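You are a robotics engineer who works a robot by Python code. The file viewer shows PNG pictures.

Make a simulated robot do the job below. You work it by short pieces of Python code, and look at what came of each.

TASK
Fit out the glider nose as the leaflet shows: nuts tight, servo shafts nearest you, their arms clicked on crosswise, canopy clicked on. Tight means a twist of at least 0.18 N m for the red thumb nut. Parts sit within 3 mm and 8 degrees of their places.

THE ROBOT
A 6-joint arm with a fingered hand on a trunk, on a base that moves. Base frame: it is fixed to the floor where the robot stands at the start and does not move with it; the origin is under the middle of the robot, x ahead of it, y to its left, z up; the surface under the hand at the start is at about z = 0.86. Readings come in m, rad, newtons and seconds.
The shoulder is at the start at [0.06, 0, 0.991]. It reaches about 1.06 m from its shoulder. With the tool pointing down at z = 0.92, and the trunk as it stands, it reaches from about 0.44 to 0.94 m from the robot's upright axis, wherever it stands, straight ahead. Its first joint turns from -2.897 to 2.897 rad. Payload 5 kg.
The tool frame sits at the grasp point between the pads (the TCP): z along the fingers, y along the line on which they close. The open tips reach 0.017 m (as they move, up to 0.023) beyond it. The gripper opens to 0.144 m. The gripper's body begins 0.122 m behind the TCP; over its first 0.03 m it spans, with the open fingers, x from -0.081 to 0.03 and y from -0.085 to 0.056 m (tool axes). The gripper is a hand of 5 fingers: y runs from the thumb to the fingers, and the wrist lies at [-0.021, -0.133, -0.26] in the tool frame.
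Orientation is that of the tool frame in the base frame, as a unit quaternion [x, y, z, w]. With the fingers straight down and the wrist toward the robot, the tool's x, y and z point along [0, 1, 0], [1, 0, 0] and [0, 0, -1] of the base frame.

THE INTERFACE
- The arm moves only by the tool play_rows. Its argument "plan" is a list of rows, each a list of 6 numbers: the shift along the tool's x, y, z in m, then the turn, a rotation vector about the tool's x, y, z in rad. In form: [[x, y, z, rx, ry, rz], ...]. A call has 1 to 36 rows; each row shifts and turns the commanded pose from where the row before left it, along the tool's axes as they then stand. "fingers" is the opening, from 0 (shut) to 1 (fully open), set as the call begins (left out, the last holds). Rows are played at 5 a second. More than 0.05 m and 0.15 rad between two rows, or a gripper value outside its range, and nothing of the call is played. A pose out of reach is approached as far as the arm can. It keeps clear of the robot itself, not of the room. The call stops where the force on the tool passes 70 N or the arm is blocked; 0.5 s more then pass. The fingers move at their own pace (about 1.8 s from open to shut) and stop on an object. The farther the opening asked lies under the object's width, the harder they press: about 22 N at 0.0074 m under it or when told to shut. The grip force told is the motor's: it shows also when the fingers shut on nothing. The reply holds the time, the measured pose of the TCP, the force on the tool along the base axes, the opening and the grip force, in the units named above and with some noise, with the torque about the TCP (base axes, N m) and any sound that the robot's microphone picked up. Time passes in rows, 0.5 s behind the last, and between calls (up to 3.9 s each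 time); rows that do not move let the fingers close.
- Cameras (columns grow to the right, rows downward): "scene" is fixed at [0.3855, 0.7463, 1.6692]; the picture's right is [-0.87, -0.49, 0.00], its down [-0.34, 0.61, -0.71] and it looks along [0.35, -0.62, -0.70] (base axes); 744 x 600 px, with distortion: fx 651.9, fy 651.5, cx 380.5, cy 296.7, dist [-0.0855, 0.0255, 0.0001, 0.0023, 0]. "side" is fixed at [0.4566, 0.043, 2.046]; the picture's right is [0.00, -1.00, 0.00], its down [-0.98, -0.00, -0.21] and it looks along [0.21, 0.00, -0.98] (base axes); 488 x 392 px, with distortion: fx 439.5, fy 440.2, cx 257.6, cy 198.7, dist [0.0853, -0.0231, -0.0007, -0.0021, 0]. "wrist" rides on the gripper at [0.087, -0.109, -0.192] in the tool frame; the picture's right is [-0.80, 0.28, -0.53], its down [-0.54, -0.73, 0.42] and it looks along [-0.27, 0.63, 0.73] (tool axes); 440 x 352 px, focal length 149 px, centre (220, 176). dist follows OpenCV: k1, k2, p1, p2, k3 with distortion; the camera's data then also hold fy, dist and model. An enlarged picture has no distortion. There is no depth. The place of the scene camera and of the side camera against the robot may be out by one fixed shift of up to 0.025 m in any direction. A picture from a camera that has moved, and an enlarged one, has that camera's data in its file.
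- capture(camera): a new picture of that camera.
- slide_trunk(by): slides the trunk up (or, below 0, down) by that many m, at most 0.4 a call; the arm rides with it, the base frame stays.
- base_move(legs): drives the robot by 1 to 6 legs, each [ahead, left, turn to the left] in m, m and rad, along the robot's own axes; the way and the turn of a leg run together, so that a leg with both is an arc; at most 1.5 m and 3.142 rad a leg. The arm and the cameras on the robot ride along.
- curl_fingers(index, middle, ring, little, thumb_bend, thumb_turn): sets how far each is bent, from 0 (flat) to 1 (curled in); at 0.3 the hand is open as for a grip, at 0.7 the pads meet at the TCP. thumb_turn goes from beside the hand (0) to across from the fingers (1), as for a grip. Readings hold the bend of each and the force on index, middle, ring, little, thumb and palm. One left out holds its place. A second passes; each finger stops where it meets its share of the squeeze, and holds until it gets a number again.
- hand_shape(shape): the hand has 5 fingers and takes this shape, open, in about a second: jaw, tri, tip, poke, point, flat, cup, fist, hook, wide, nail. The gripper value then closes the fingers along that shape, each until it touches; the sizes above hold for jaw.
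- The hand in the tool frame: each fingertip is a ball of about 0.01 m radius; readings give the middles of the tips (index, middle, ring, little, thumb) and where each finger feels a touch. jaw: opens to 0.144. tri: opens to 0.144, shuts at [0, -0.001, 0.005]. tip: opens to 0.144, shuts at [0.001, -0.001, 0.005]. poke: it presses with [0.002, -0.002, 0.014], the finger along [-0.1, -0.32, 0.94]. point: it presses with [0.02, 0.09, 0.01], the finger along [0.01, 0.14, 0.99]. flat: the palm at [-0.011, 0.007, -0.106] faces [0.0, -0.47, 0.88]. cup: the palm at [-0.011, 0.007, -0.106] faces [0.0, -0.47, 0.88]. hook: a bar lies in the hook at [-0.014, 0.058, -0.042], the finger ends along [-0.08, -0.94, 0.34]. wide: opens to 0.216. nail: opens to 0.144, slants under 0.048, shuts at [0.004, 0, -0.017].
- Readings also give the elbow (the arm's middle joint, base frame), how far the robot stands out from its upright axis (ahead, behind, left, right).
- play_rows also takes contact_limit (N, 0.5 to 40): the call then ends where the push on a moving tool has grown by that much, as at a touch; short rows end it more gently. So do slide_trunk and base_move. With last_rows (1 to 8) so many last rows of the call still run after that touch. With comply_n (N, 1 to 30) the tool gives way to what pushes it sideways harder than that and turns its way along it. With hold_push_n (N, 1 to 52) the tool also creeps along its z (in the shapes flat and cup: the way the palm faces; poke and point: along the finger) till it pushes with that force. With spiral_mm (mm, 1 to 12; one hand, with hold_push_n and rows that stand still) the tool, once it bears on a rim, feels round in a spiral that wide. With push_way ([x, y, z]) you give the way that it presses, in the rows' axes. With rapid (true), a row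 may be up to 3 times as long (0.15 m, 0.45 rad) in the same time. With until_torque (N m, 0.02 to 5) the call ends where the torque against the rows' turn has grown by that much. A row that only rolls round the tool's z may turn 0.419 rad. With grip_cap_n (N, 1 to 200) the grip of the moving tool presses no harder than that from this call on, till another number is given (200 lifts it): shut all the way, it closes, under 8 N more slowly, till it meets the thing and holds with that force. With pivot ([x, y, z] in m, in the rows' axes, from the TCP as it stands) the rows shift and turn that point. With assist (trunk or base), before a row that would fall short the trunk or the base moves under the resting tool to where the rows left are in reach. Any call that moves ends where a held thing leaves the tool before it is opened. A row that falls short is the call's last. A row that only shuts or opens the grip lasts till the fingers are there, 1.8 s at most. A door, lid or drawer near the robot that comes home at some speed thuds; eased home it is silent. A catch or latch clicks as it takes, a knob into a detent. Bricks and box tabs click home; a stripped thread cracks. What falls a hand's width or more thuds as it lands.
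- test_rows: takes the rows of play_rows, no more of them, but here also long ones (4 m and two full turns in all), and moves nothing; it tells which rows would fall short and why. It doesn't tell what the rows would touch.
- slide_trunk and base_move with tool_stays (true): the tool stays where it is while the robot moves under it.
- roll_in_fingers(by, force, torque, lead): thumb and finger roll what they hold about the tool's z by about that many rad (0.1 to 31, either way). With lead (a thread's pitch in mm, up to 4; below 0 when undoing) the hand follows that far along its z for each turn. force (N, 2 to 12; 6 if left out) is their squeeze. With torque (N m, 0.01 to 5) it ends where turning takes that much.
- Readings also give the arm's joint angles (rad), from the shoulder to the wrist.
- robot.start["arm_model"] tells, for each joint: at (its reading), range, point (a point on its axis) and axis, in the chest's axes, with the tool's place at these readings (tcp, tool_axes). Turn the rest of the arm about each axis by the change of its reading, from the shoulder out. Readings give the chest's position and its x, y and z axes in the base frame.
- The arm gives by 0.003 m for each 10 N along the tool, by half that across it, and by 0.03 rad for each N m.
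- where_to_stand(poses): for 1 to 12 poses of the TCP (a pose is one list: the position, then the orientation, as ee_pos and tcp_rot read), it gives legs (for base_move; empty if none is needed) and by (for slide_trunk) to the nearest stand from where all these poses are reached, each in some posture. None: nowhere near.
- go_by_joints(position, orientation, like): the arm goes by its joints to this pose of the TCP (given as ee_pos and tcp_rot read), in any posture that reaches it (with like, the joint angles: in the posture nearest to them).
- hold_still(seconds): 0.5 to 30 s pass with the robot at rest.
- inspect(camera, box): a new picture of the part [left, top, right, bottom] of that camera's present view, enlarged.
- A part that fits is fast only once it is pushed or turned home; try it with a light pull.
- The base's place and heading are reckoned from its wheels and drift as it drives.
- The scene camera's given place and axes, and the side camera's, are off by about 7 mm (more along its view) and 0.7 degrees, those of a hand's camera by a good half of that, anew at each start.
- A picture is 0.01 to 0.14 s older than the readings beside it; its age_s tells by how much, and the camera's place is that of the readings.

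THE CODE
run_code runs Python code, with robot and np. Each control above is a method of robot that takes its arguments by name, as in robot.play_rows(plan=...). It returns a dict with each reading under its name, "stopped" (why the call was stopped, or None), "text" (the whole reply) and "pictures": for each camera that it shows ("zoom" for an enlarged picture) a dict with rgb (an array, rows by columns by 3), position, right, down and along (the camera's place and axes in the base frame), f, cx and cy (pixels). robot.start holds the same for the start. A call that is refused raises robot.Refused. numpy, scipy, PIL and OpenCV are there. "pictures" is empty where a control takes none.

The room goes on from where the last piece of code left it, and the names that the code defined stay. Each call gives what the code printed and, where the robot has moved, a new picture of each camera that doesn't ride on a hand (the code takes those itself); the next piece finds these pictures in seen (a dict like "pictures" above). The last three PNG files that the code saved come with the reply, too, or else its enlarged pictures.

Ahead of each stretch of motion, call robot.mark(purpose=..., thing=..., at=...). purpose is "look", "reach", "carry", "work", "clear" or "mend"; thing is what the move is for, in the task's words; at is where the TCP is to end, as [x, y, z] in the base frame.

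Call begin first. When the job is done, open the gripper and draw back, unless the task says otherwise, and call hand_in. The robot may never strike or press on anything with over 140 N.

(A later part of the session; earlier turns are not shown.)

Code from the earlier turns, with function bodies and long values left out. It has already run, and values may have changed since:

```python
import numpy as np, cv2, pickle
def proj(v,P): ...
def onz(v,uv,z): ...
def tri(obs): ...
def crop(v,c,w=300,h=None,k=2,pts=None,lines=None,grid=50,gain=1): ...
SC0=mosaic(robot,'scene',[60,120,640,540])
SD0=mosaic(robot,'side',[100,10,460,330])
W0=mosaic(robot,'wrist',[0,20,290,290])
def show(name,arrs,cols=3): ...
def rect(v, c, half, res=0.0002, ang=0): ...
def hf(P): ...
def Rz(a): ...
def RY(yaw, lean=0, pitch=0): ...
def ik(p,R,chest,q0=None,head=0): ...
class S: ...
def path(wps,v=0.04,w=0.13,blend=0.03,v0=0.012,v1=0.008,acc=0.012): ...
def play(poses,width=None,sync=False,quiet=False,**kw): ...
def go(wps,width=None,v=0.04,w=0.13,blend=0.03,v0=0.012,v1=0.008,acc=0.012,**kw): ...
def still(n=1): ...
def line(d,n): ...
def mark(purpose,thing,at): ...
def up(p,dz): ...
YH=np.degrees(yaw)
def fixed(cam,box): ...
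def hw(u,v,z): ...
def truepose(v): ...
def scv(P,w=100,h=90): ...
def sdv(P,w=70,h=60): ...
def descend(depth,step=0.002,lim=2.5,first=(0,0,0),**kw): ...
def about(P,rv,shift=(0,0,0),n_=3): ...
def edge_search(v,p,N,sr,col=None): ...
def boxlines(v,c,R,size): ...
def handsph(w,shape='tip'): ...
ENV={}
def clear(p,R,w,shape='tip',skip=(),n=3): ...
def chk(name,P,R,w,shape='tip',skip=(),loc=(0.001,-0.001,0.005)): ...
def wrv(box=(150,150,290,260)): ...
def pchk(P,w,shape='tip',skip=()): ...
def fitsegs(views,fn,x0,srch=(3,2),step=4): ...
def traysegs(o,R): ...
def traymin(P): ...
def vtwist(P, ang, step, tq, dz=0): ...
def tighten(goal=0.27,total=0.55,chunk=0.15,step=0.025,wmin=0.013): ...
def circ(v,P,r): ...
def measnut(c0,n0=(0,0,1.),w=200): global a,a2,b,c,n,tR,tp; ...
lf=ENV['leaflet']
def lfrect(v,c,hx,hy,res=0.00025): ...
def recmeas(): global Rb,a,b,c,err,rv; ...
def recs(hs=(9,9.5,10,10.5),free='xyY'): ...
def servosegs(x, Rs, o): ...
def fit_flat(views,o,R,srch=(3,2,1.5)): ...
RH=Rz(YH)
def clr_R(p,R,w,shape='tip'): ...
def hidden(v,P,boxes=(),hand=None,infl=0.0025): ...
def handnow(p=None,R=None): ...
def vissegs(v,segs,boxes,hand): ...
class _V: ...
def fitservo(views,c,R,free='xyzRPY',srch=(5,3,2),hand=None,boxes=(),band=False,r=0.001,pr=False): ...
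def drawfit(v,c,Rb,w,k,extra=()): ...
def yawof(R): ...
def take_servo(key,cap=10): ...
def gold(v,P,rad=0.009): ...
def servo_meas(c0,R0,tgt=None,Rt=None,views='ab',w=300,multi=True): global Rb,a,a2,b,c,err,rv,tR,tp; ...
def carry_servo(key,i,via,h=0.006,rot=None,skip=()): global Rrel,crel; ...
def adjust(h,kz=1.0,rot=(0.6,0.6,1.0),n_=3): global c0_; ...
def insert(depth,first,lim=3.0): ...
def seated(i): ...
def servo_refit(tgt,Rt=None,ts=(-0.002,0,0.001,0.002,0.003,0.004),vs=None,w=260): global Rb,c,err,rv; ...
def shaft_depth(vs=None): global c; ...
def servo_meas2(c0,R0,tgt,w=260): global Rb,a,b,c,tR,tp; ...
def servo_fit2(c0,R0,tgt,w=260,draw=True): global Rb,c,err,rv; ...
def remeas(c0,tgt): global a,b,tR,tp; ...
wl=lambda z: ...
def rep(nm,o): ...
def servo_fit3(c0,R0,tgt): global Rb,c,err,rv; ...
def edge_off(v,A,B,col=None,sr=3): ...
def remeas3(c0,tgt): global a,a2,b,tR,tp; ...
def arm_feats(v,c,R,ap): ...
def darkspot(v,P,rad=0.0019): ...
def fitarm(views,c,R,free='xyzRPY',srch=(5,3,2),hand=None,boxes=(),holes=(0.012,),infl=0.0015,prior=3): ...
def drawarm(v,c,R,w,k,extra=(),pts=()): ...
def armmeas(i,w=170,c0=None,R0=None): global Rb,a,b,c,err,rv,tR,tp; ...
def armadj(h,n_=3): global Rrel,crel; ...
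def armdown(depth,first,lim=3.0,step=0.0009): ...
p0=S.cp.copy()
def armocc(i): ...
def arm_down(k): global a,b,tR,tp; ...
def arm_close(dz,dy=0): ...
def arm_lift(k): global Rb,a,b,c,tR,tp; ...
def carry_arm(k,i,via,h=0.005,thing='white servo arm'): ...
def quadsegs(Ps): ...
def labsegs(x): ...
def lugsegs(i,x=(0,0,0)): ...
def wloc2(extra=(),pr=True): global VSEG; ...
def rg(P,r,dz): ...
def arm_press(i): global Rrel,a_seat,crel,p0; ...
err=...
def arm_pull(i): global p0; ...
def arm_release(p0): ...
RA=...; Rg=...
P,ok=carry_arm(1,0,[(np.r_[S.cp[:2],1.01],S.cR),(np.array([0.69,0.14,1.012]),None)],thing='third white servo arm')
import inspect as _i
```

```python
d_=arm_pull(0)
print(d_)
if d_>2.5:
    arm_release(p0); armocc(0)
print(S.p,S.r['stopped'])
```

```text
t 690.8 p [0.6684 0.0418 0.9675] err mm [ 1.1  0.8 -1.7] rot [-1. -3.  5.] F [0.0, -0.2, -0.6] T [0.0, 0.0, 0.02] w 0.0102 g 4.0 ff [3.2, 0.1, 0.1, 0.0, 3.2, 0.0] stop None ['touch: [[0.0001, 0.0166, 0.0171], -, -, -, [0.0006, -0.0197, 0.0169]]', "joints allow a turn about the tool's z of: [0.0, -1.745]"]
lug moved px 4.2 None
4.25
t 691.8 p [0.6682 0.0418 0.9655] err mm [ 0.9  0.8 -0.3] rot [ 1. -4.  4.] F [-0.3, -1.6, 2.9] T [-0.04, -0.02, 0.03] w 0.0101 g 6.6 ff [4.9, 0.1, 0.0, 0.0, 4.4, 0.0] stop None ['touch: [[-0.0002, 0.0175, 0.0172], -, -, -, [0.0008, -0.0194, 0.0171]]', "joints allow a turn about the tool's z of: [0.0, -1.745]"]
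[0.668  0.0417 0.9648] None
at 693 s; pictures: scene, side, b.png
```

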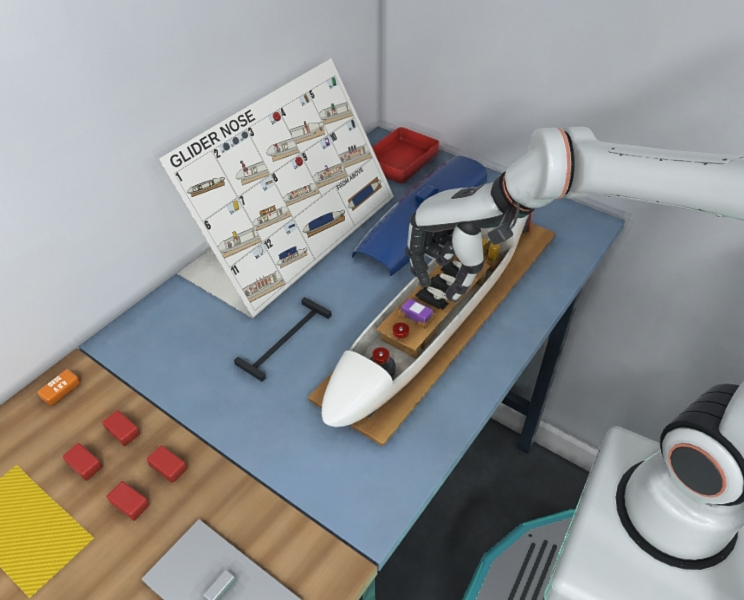

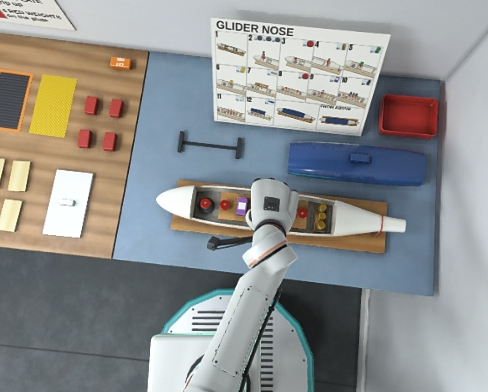

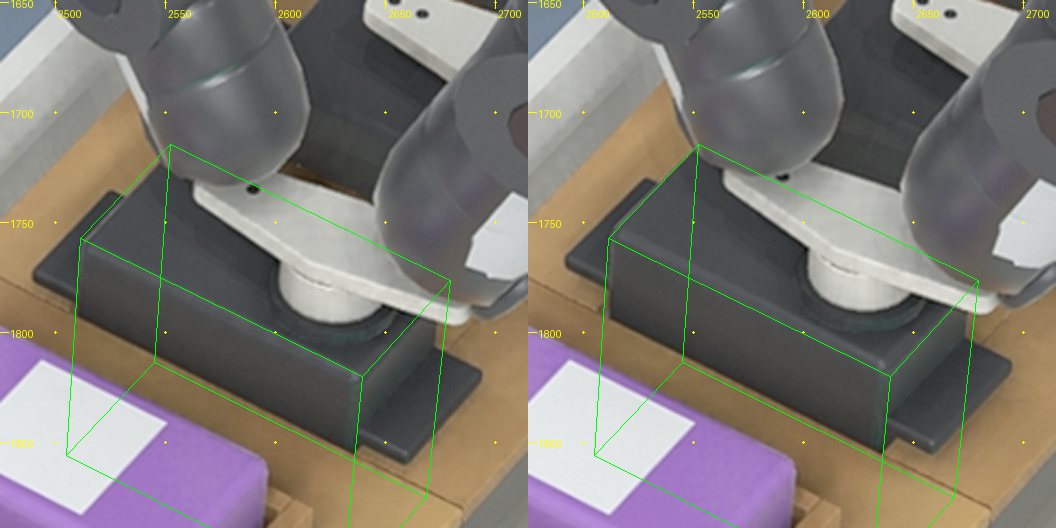

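```python
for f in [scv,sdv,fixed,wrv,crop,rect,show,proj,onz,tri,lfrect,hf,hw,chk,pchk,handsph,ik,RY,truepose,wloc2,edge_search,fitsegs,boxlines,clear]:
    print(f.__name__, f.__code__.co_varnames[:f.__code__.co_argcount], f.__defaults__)
print(ENV['canopy'] if 'canopy' in ENV else list(ENV))
v1=fixed('scene',[345,145,495,285]); v2=fixed('side',[282,132,436,196])
from PIL import Image
Image.fromarray(v1['rgb']).save('a.png'); Image.fromarray(v2['rgb']).save('b.png')
print(v1['rgb'].shape,v2['rgb'].shape)
v3=fixed('scene',[262,165,392,280]); Image.fromarray(v3['rgb']).save('c.png')
```

```text
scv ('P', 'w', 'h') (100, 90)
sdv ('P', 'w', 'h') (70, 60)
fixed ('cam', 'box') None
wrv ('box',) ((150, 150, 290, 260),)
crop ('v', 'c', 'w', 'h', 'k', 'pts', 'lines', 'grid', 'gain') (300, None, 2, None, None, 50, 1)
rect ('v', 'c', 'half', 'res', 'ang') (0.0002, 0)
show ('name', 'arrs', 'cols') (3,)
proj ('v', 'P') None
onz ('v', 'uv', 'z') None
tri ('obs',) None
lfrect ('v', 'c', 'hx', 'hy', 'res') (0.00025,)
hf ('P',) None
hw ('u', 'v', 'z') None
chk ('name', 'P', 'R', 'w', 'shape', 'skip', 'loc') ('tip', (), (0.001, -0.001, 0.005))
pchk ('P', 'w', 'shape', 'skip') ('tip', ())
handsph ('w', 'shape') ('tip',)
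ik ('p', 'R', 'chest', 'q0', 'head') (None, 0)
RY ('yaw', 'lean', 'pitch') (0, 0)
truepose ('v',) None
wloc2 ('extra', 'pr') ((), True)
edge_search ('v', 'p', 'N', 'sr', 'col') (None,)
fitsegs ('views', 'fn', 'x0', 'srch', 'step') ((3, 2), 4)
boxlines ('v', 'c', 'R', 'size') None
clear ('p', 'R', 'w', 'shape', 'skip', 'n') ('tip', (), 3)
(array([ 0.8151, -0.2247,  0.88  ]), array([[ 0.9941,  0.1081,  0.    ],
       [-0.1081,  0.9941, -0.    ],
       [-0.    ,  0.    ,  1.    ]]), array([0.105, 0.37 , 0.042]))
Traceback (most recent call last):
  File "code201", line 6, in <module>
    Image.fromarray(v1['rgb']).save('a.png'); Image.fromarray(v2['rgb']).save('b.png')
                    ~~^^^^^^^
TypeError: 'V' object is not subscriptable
at 693 s; pictures: 4537_zoom.png, 4538_zoom.png, 4539_zoom.png
```

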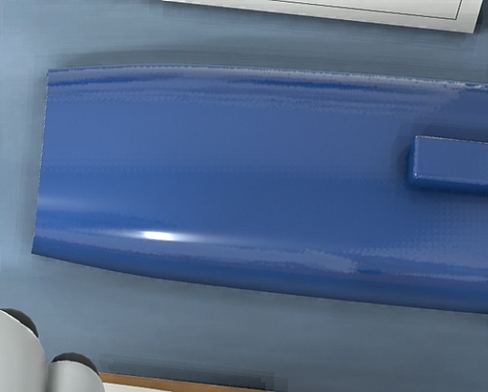

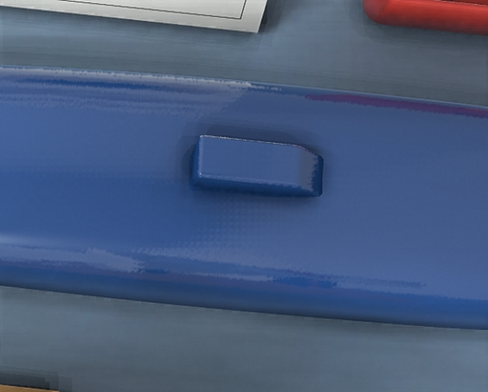

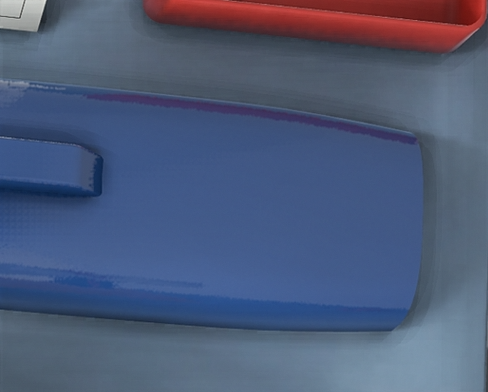

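```python
print(vars(v1).keys(), {k:(getattr(x,'shape',x)) for k,x in vars(v1).items()})
print({k:(getattr(x,'shape',x)) for k,x in vars(v2).items()})
print(type(SC0),type(SD0),type(W0))
print({k:(getattr(x,'shape',x)) for k,x in vars(SC0).items()})
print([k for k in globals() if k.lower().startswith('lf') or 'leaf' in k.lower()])
print(ENV['leaflet'])
Cc=np.array([0.815,-0.225,0.88])
show('a.png',[crop(v1,proj(v1,Cc),1000,900,k=1.2,gain=1.3)],1)
show('b.png',[crop(v2,proj(v2,Cc),940,400,k=1.5,gain=1.3)],1)
```

```text
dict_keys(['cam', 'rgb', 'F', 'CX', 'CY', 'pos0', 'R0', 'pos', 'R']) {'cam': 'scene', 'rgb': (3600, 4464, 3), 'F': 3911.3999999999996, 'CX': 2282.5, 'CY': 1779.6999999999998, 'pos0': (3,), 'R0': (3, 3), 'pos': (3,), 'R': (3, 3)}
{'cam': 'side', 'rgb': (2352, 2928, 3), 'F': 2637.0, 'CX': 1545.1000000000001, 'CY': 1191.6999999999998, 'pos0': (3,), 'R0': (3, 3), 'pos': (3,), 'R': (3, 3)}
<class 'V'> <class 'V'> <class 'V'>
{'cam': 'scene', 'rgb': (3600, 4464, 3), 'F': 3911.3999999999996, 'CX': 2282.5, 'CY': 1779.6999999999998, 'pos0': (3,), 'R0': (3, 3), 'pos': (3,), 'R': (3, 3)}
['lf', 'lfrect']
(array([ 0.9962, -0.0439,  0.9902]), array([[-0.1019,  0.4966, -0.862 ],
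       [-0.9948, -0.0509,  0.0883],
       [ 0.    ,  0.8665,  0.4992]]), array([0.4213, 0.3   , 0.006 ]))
at 693 s; pictures: a.png, b.png
```

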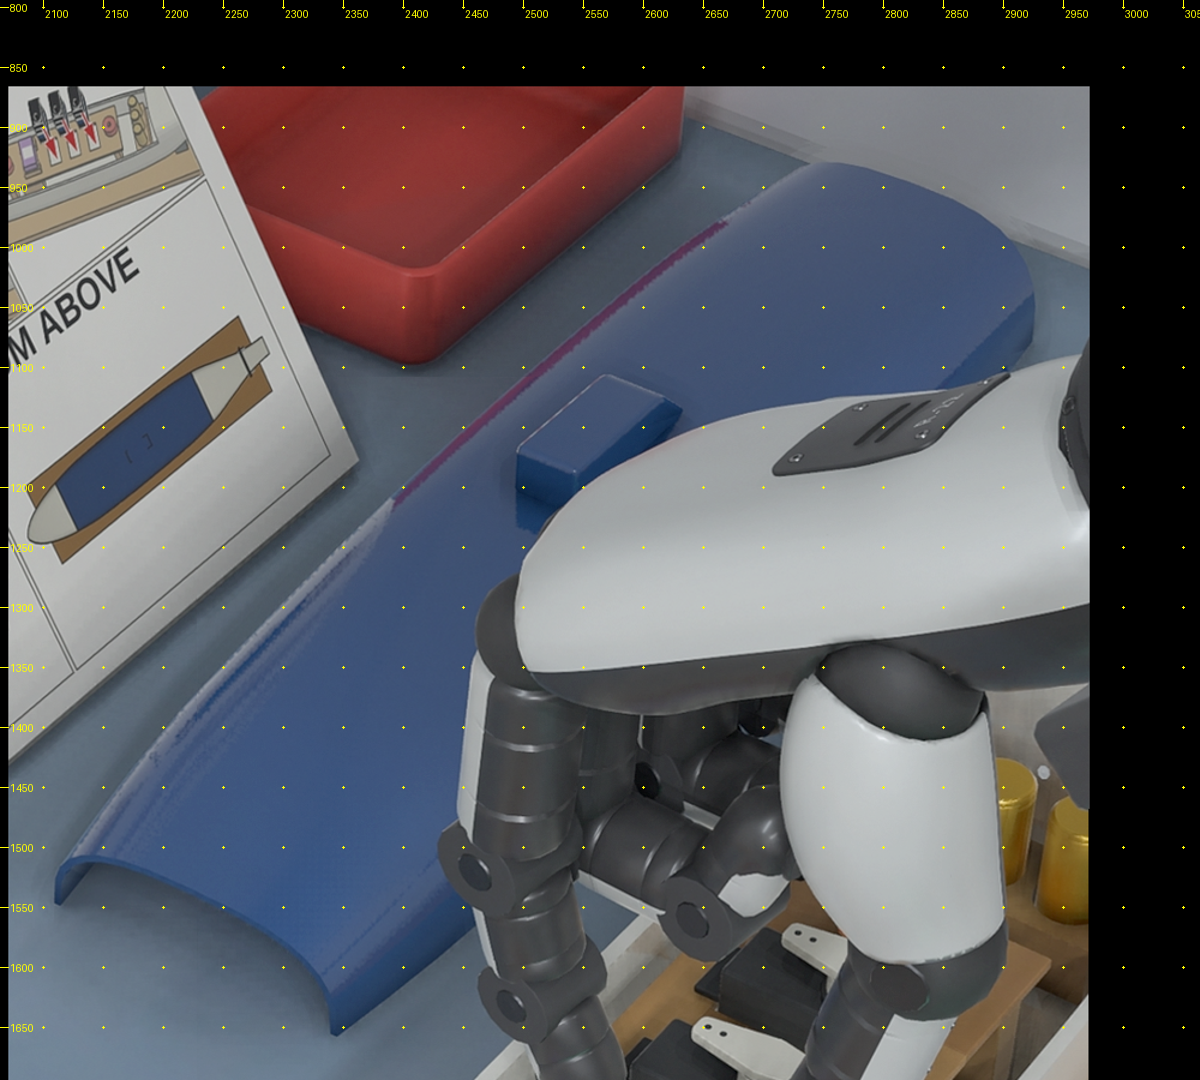

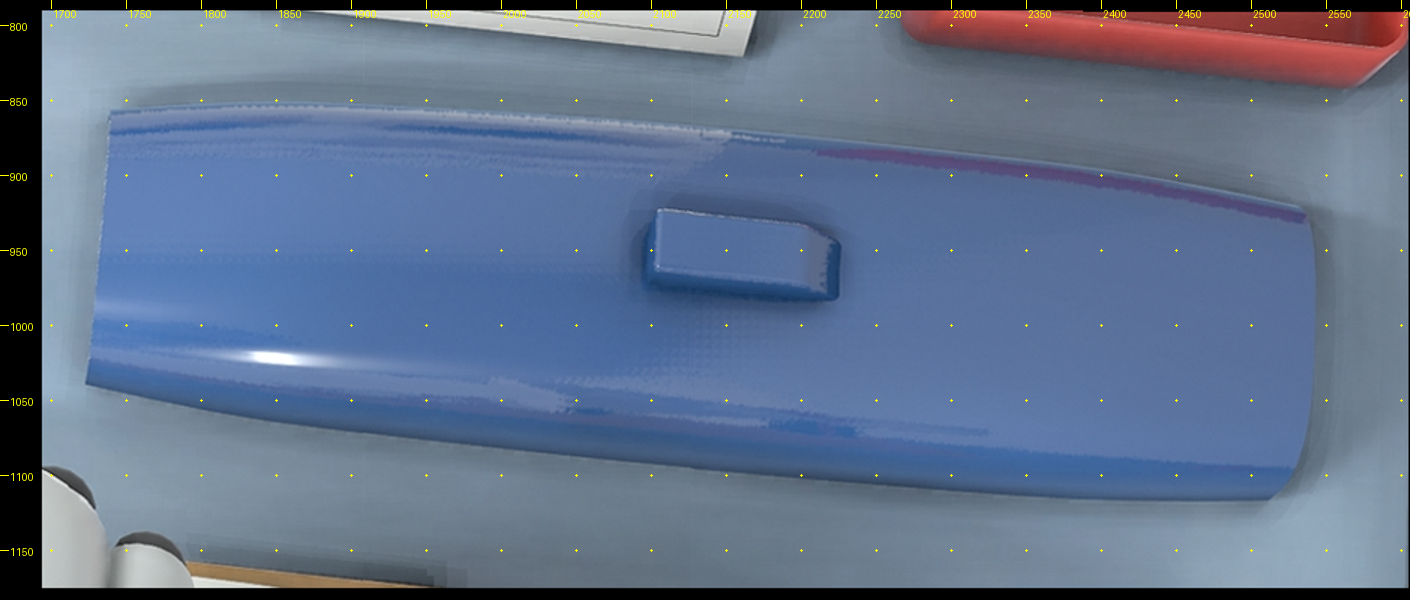

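```python
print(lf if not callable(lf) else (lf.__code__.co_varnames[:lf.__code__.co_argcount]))
cL,RL,sL=ENV['leaflet']
def lfr(v,cx,cy,hx,hy,res=0.00025):
    import cv2
    xs=np.arange(cx-hx,cx+hx,res); ys=np.arange(cy+hy,cy-hy,-res)
    X,Y=np.meshgrid(xs,ys); P=cL+X[...,None]*RL[:,0]+Y[...,None]*RL[:,1]+0.003*RL[:,2]
    uv=proj(v,P.reshape(-1,3)).reshape(X.shape+(2,)).astype(np.float32)
    return cv2.remap(v.rgb,uv[...,0],uv[...,1],cv2.INTER_CUBIC)
Image.fromarray(lfr(SC0,0.05,-0.098,0.16,0.05,0.0002)).save('a.png')
Image.fromarray(lfr(SD0,0.05,-0.098,0.16,0.05,0.0002)).save('b.png')
show('c.png',[crop(SC0,proj(SC0,[0.74,-0.1,0.9]),1400,1500,k=1.0,gain=1.2,grid=100)],1)
```

```text
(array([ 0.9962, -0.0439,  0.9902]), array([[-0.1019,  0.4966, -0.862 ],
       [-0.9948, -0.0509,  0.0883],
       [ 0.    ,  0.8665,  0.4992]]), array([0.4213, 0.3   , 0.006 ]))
at 693 s; pictures: a.png, b.png, c.png
```

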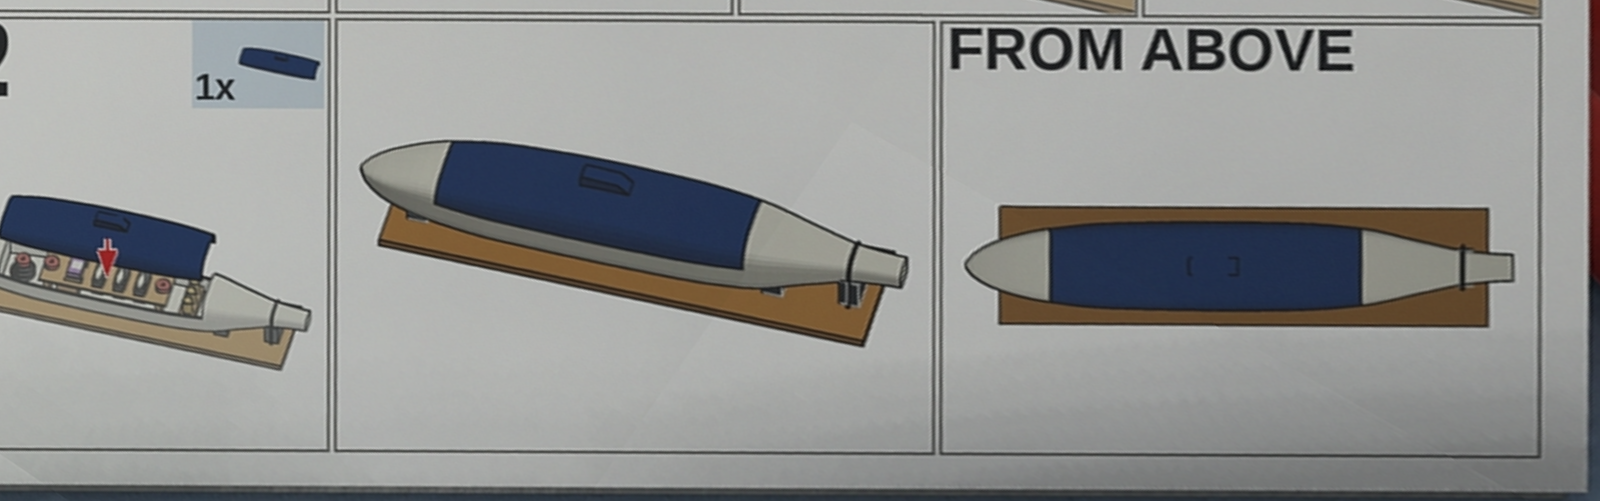

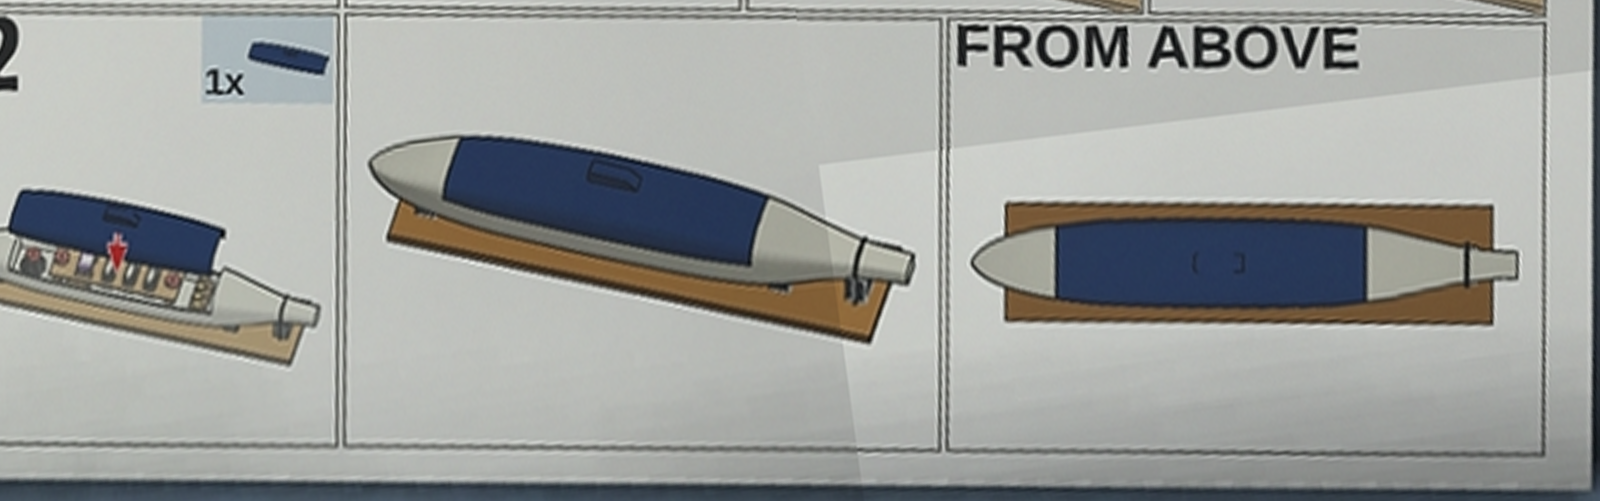

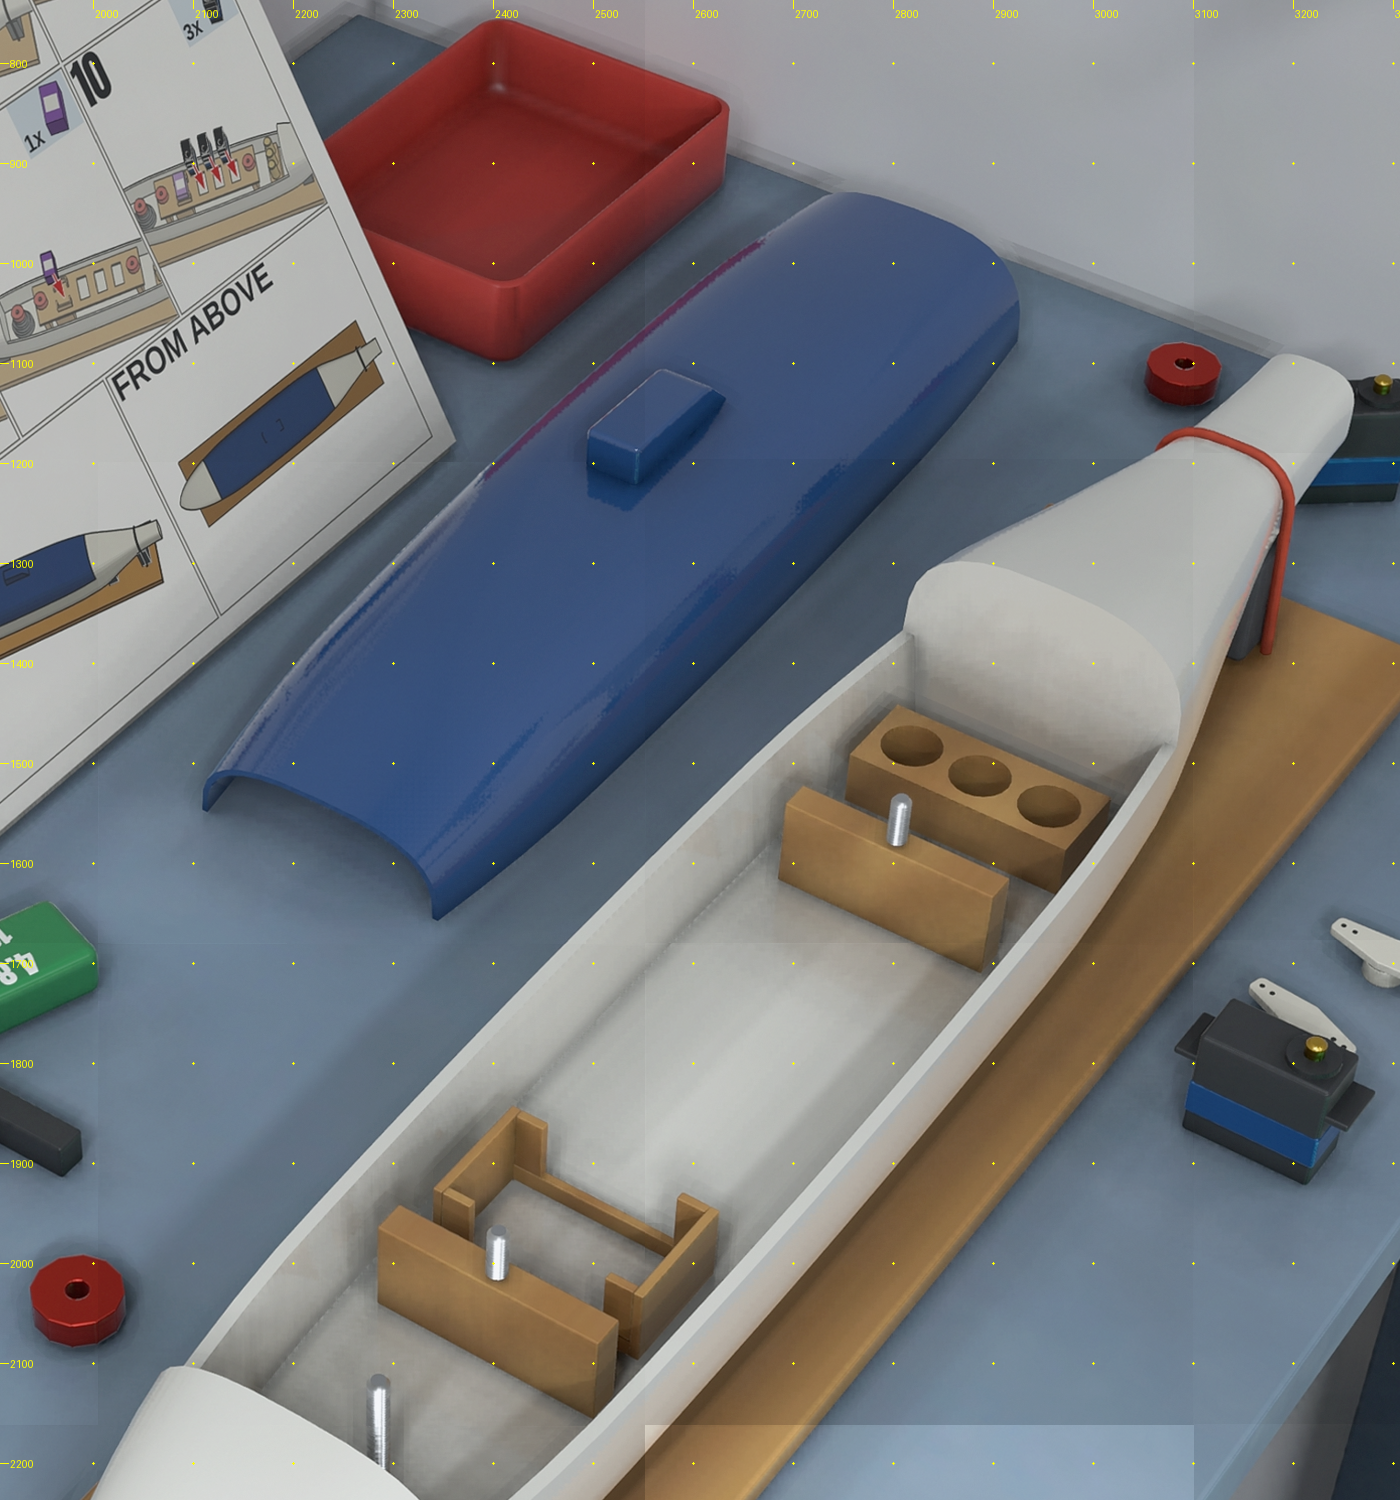

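```python
print(SC0.pos,v1.pos,SD0.pos,v2.pos)
show('a.png',[crop(SC0,(2560,1170),200,k=3.5,gain=1.6,grid=20),crop(SD0,(2160,950),200,k=3.5,gain=1.6,grid=20)],2)
show('b.png',[crop(SC0,(2125,1530),100,k=4,gain=1.6,grid=20),crop(SC0,(2340,1630),100,k=4,gain=1.6,grid=20),crop(SC0,(2910,1060),100,k=4,gain=1.6,grid=20),crop(SC0,(2750,950),100,k=4,gain=1.6,grid=20),
  crop(SD0,(1742,865),100,k=4,gain=1.6,grid=20),crop(SD0,(1730,1030),100,k=4,gain=1.6,grid=20),crop(SD0,(2515,1100),100,k=4,gain=1.6,grid=20),crop(SD0,(2530,930),100,k=4,gain=1.6,grid=20)],4)
show('c.png',[crop(SD0,proj(SD0,hw(0,-0.099,0.922)),1000,330,k=1.6,gain=1.1,grid=50)],1)
```

```text
[0.3919 0.726  1.67  ] [0.3919 0.726  1.67  ] [0.4606 0.0367 2.0536] [0.4606 0.0367 2.0536]
at 693 s; pictures: a.png, b.png, c.png
```

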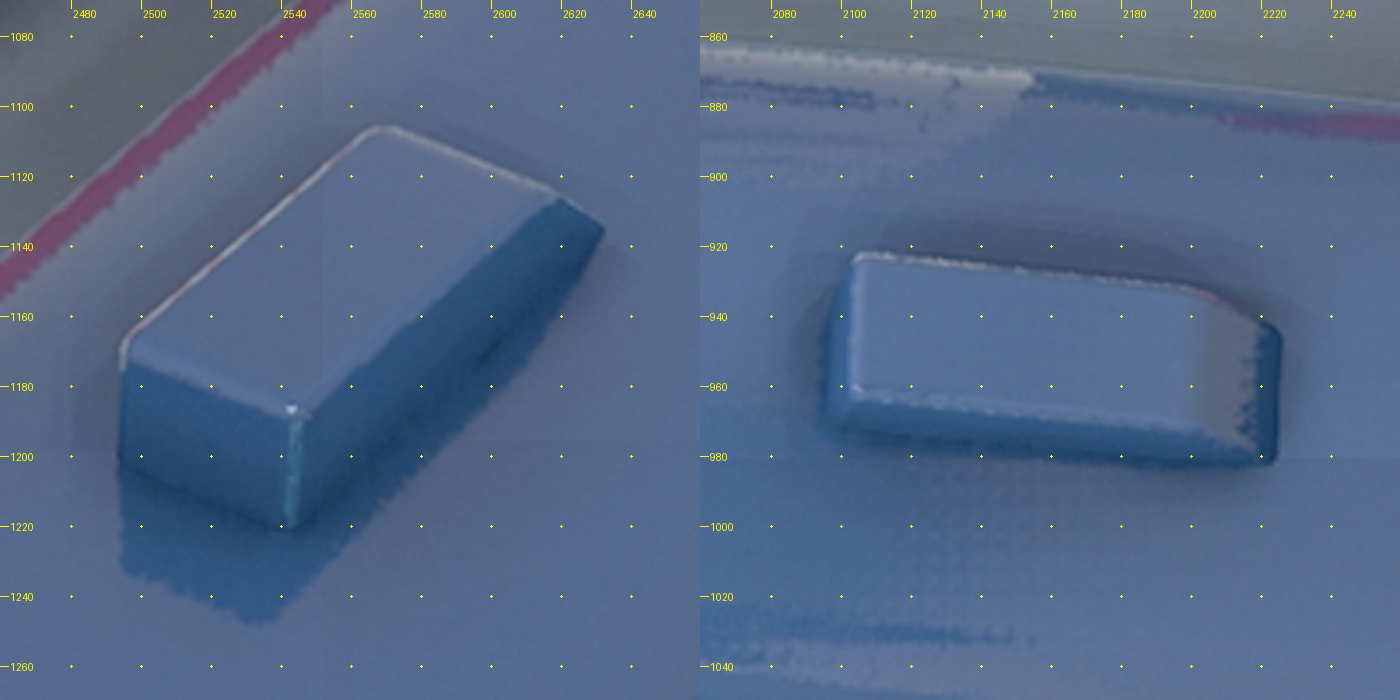

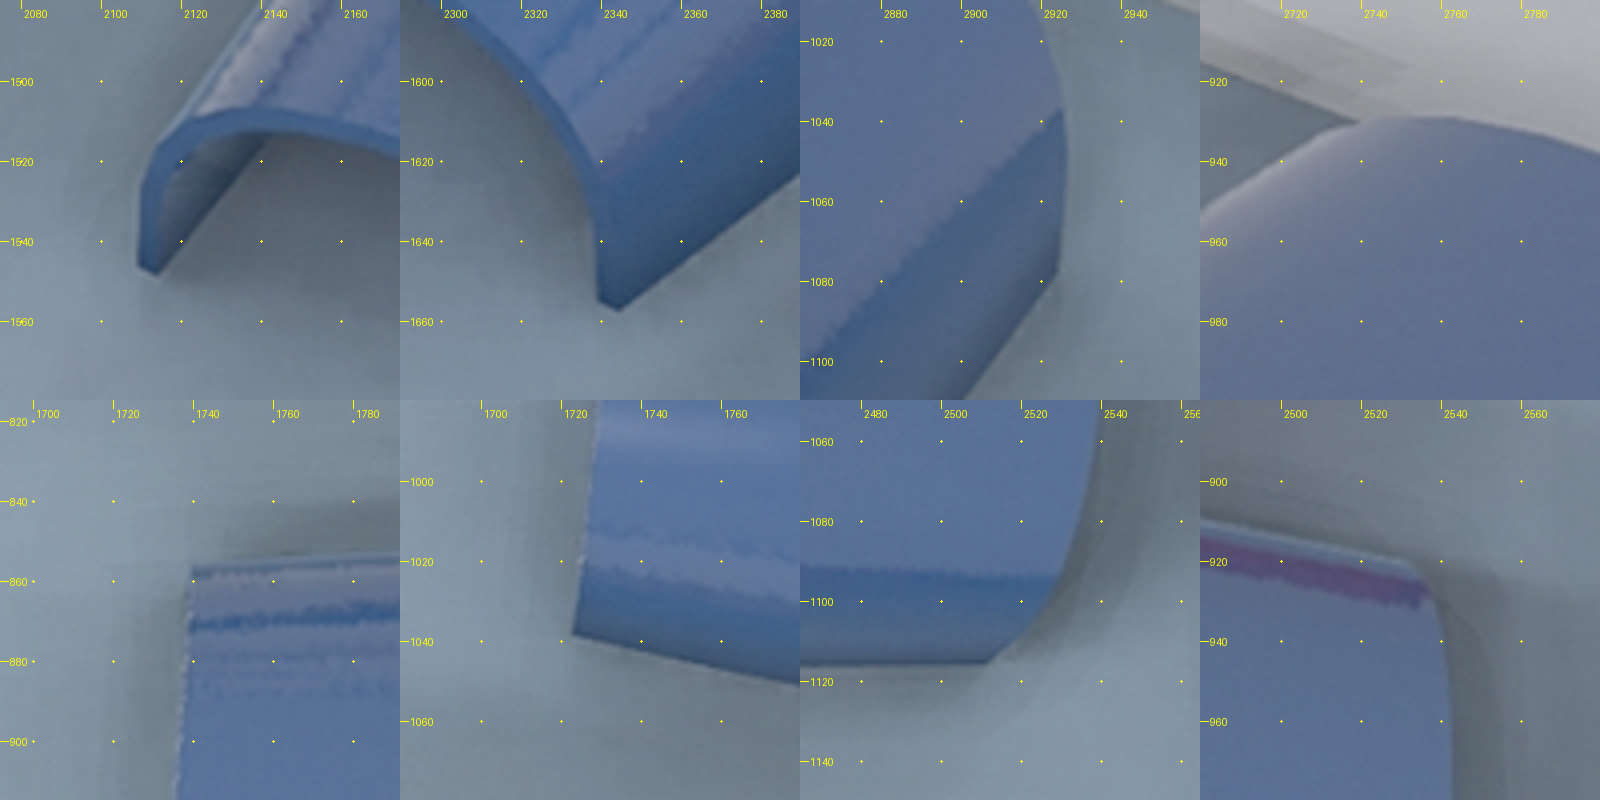

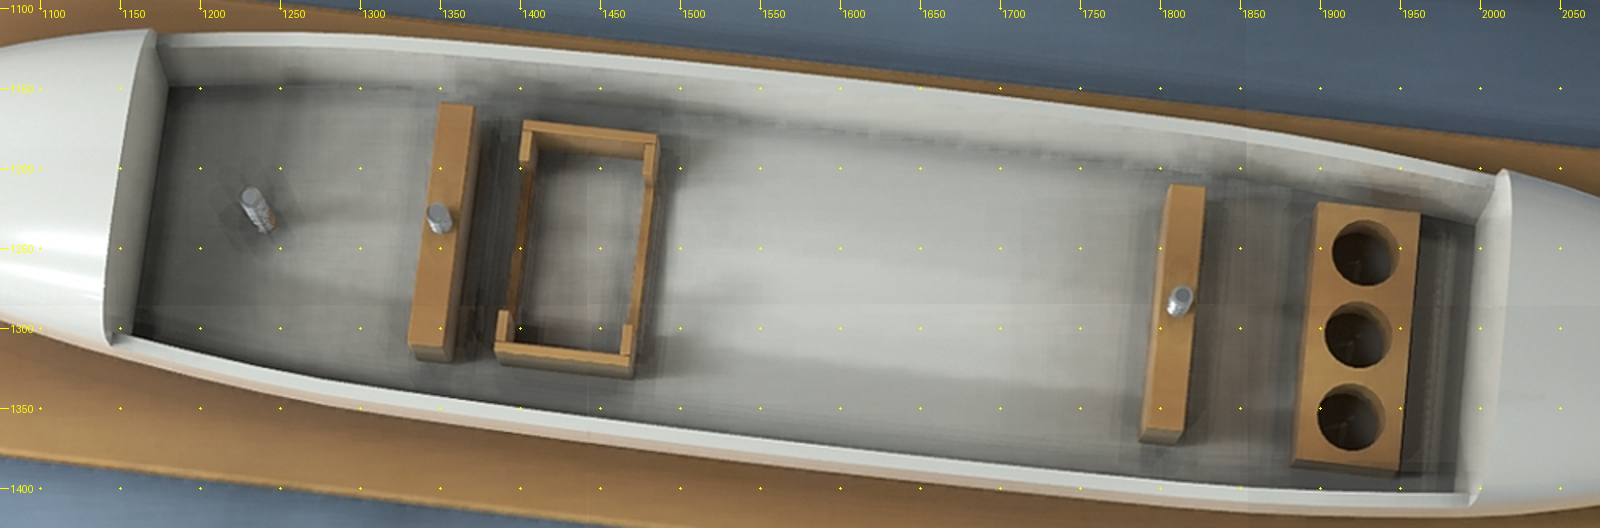

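```python
np.set_printoptions(precision=4,suppress=True)
def T2(a,b): 
    r=tri([(SC0,np.array(a,float)),(SD0,np.array(b,float))]); return r
print('front near',T2((2344.5,1657.5),(1722.5,1038.5)))
print('rear near',T2((2924.3,1078),(2511.5,1115)))
print('front far',onz(SC0,np.array([2109,1546.]),0.8585), onz(SC0,np.array([2344.5,1657.5]),0.8585), onz(SC0,np.array([2339,1655.]),0.8585))
print('scoop front near top',T2((2544,1187.5),(2103,963)))
print('scoop front far top',T2((2495,1166),(2104,921.5)))
print('scoop front near base',T2((2543,1221.5),(2094,972)))
print('scoop rear near base',T2((2632.5,1135.5),(2224,983)))
print('scoop rear near top',T2((2618,1126),(2201,972)))
print('scoop rear far top',T2((2568,1105),(2202,931)))
for nm,u,v in [('fn',-0.043,0.085),('ff',0.043,0.085),('rn',-0.047,-0.283),('rf',0.047,-0.283)]:
    print(nm,proj(SC0,hw(u,v,0.922)),proj(SD0,hw(u,v,0.922)))
ims=[]
for V_ in (SC0,SD0):
    for u,v in [(-0.043,0.085),(0.043,0.085),(-0.047,-0.283),(0.047,-0.283)]:
        ims.append(crop(V_,proj(V_,hw(u,v,0.922)),80,k=5,gain=1.0,grid=20))
show('a.png',ims,4)
```

```text
front near (array([ 0.7934, -0.035 ,  0.8583]), [array([-0.1, -0. ]), array([0. , 0.1])])
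rear near (array([ 0.7583, -0.4018,  0.8581]), [array([-0.6, -0.2]), array([0.1, 0.4])])
front far [ 0.8813 -0.043   0.8585] [ 0.7933 -0.0348  0.8585] [ 0.7953 -0.035   0.8585]
scoop front near top (array([ 0.8129, -0.202 ,  0.9183]), [array([0.7, 0.3]), array([-0.1, -0.5])])
scoop front far top (array([ 0.8315, -0.203 ,  0.9196]), [array([-0.6, -0.2]), array([0.1, 0.4])])
scoop front near base (array([ 0.812 , -0.2004,  0.9064]), [array([-0.1, -0. ]), array([0. , 0.1])])
scoop rear near base (array([ 0.8081, -0.2593,  0.9044]), [array([0.8, 0.3]), array([-0.1, -0.6])])
scoop rear near top (array([ 0.8088, -0.2463,  0.9164]), [array([-1.4, -0.5]), array([0.2, 1.1])])
scoop rear far top (array([ 0.8276, -0.2474,  0.9174]), [array([-1.6, -0.6]), array([0.3, 1.2])])
fn [2351.7201 2307.0752] [1144.2092 1308.9255]
ff [2065.6802 2143.5889] [1172.8275 1118.2942]
rn [3083.0261 1490.1992] [1987.478  1414.1877]
rf [2803.2811 1370.3917] [2004.6892 1202.0643]
at 693 s; pictures: a.png
```

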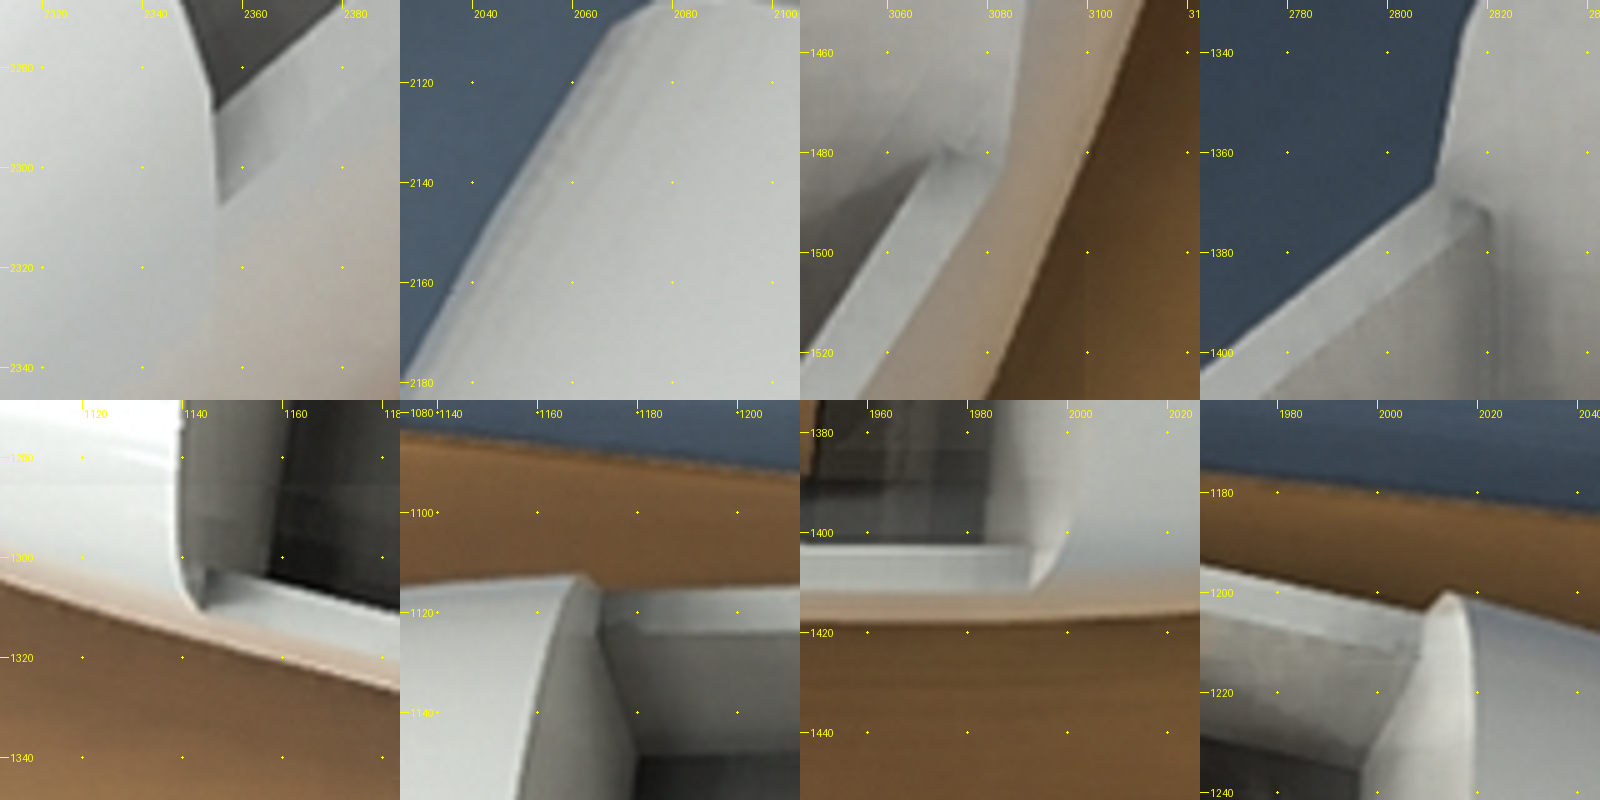

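```python
H_fn=T2((2355.3,2308),(1144.5,1311.3)); H_rn=T2((3083,1486),(1992.5,1411.5)); H_rf=T2((2809.5,1367),(2009.5,1204.3))
H_ff=onz(SD0,np.array([1172.5,1115.5]),0.922)
for nm,x in [('fn',H_fn),('rn',H_rn),('rf',H_rf)]: print(nm,x,hf(x[0]))
print(H_ff,hf(H_ff))
print('len near',np.linalg.norm(H_fn[0]-H_rn[0]),'len far',np.linalg.norm(H_ff-H_rf[0]),'w front',np.linalg.norm(H_ff-H_fn[0]),'w rear',np.linalg.norm(H_rf[0]-H_rn[0]))
C_fn=np.array([0.7934,-0.035,0.8585]); C_rn=np.array([0.7583,-0.4018,0.8585]); C_ff=np.array([0.8813,-0.043,0.8585])
print('canopy near len',np.linalg.norm(C_fn-C_rn),'w front',np.linalg.norm(C_fn-C_ff))
a1=np.degrees(np.arctan2(*(C_fn-C_rn)[[0,1]])); a2=np.degrees(np.arctan2(*(H_fn[0]-H_rn[0])[[0,1]])); print(a1,a2, 'canopy yaw',YH-(a1-a2) if abs(YH)>1 else np.degrees(YH)-(a1-a2))
print('front edge yaw',np.degrees(np.arctan2(*(C_ff-C_fn)[[1,0]])), np.degrees(np.arctan2(*(H_ff-H_fn[0])[[1,0]])))
```

```text
fn (array([0.6514, 0.2212, 0.922 ]), [array([0.3, 0.1]), array([-0. , -0.2])]) [-0.0439  0.0847  0.922 ]
rn (array([ 0.6097, -0.1464,  0.9215]), [array([-0.7, -0.2]), array([0.1, 0.5])]) [-0.0457 -0.2852  0.9215]
rf (array([ 0.701 , -0.1562,  0.9223]), [array([-0.1, -0. ]), array([0. , 0.1])]) [ 0.0461 -0.2851  0.9223]
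[0.7391 0.2123 0.922 ] [0.0442 0.0853 0.922 ]
len near 0.36991722830886203 len far 0.3704621408282679 w front 0.08819460528520368 w rear 0.09186920377788894
canopy near len 0.36847557585272867 w front 0.08826329928118479
5.466130977968461 6.48126773351659 canopy yaw -5.191094171260126
front edge yaw -5.200306000699428 -5.823834348841505
at 693 s; pictures: none, as the robot has not moved
```

```python
import cv2
from scipy.optimize import least_squares
from scipy.ndimage import map_coordinates, gaussian_filter1d
CYAW=-5.19; RC=Rz(CYAW) if abs(YH)>1 else Rz(np.radians(CYAW))
print(YH,RH[:,0],RC[:,0])
CL=0.3683
Cf=(C_fn+C_ff)/2; C0=Cf-RC[:,1]*CL/2; print('canopy centre',C0)
def cf(P): return (np.asarray(P)-C0)@RC
def onplane(v,uv,P0,n):
    a=onz(v,np.asarray(uv,float),0.0); d=a-v.pos; t=((P0-v.pos)@n)/(d@n); return v.pos+t*d
# image of the front end plane, rectified
def planeimg(v,P0,ex,ey,hx,hy,res=0.0001):
    xs=np.arange(-hx,hx,res); ys=np.arange(hy[1],hy[0],-res); X,Y=np.meshgrid(xs,ys)
    P=P0+X[...,None]*ex+Y[...,None]*ey; uv=proj(v,P.reshape(-1,3)).reshape(X.shape+(2,)).astype(np.float32)
    return cv2.remap(v.rgb,uv[...,0],uv[...,1],cv2.INTER_CUBIC)
Z=np.array([0,0,1.])
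def sup(a,b,n,t): return np.c_[a*np.sign(np.cos(t))*np.abs(np.cos(t))**(2/n), b*np.abs(np.sin(t))**(2/n)]
ims=[]
for P0,R_,a in [(Cf,RC,0.0441),(C0-RC[:,1]*CL/2,RC,0.046),(hw(0,0.085,0.922),RH,0.0441),(hw(0,-0.2851,0.922),RH,0.046)]:
    im=np.clip(planeimg(SC0,P0,R_[:,0],Z,0.06,(-0.005,0.055),0.00015)*1.3,0,255).astype(np.uint8).copy()
    for zz in np.arange(0,0.051,0.01):
        for uu in np.arange(-0.05,0.051,0.01): cv2.circle(im,(int(round((uu+0.06)/0.00015)),int(round((0.055-zz)/0.00015))),2,(255,255,0),-1)
    ims.append(im)
show('a.png',ims,2)
for nm,P in [('scoop fn',[0.8129,-0.202,0.9183]),('ff',[0.8315,-0.203,0.9196]),('fnb',[0.812,-0.2004,0.9064]),('rnb',[0.8081,-0.2593,0.9044]),('rnt',[0.8088,-0.2463,0.9164]),('rft',[0.8276,-0.2474,0.9174]),('rn',C_rn)]: print(nm,cf(P)*1000)
print(S.tips)
```

```text
-6.206230926808255 [ 0.9941 -0.1081 -0.    ] [ 0.9959 -0.0905 -0.    ]
canopy centre [ 0.8207 -0.2224  0.8585]
scoop fn [-9.605  19.6066 59.8   ]
ff [ 9.0092 20.2932 61.1   ]
fnb [-10.646   21.1186  47.9   ]
rnb [ -9.202  -37.8927  45.9   ]
rnt [ -9.6808 -24.8827  57.9   ]
rft [  9.1416 -24.2776  58.9   ]
rn [ -45.9075 -184.3134    0.    ]
[[ 0.0001  0.0238  0.0057]
 [-0.0121 -0.0046 -0.0683]
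 [-0.0354 -0.0097 -0.0791]
 [-0.0521 -0.0117 -0.0879]
 [ 0.0003 -0.0274  0.0038]]
at 693 s; pictures: a.png
```

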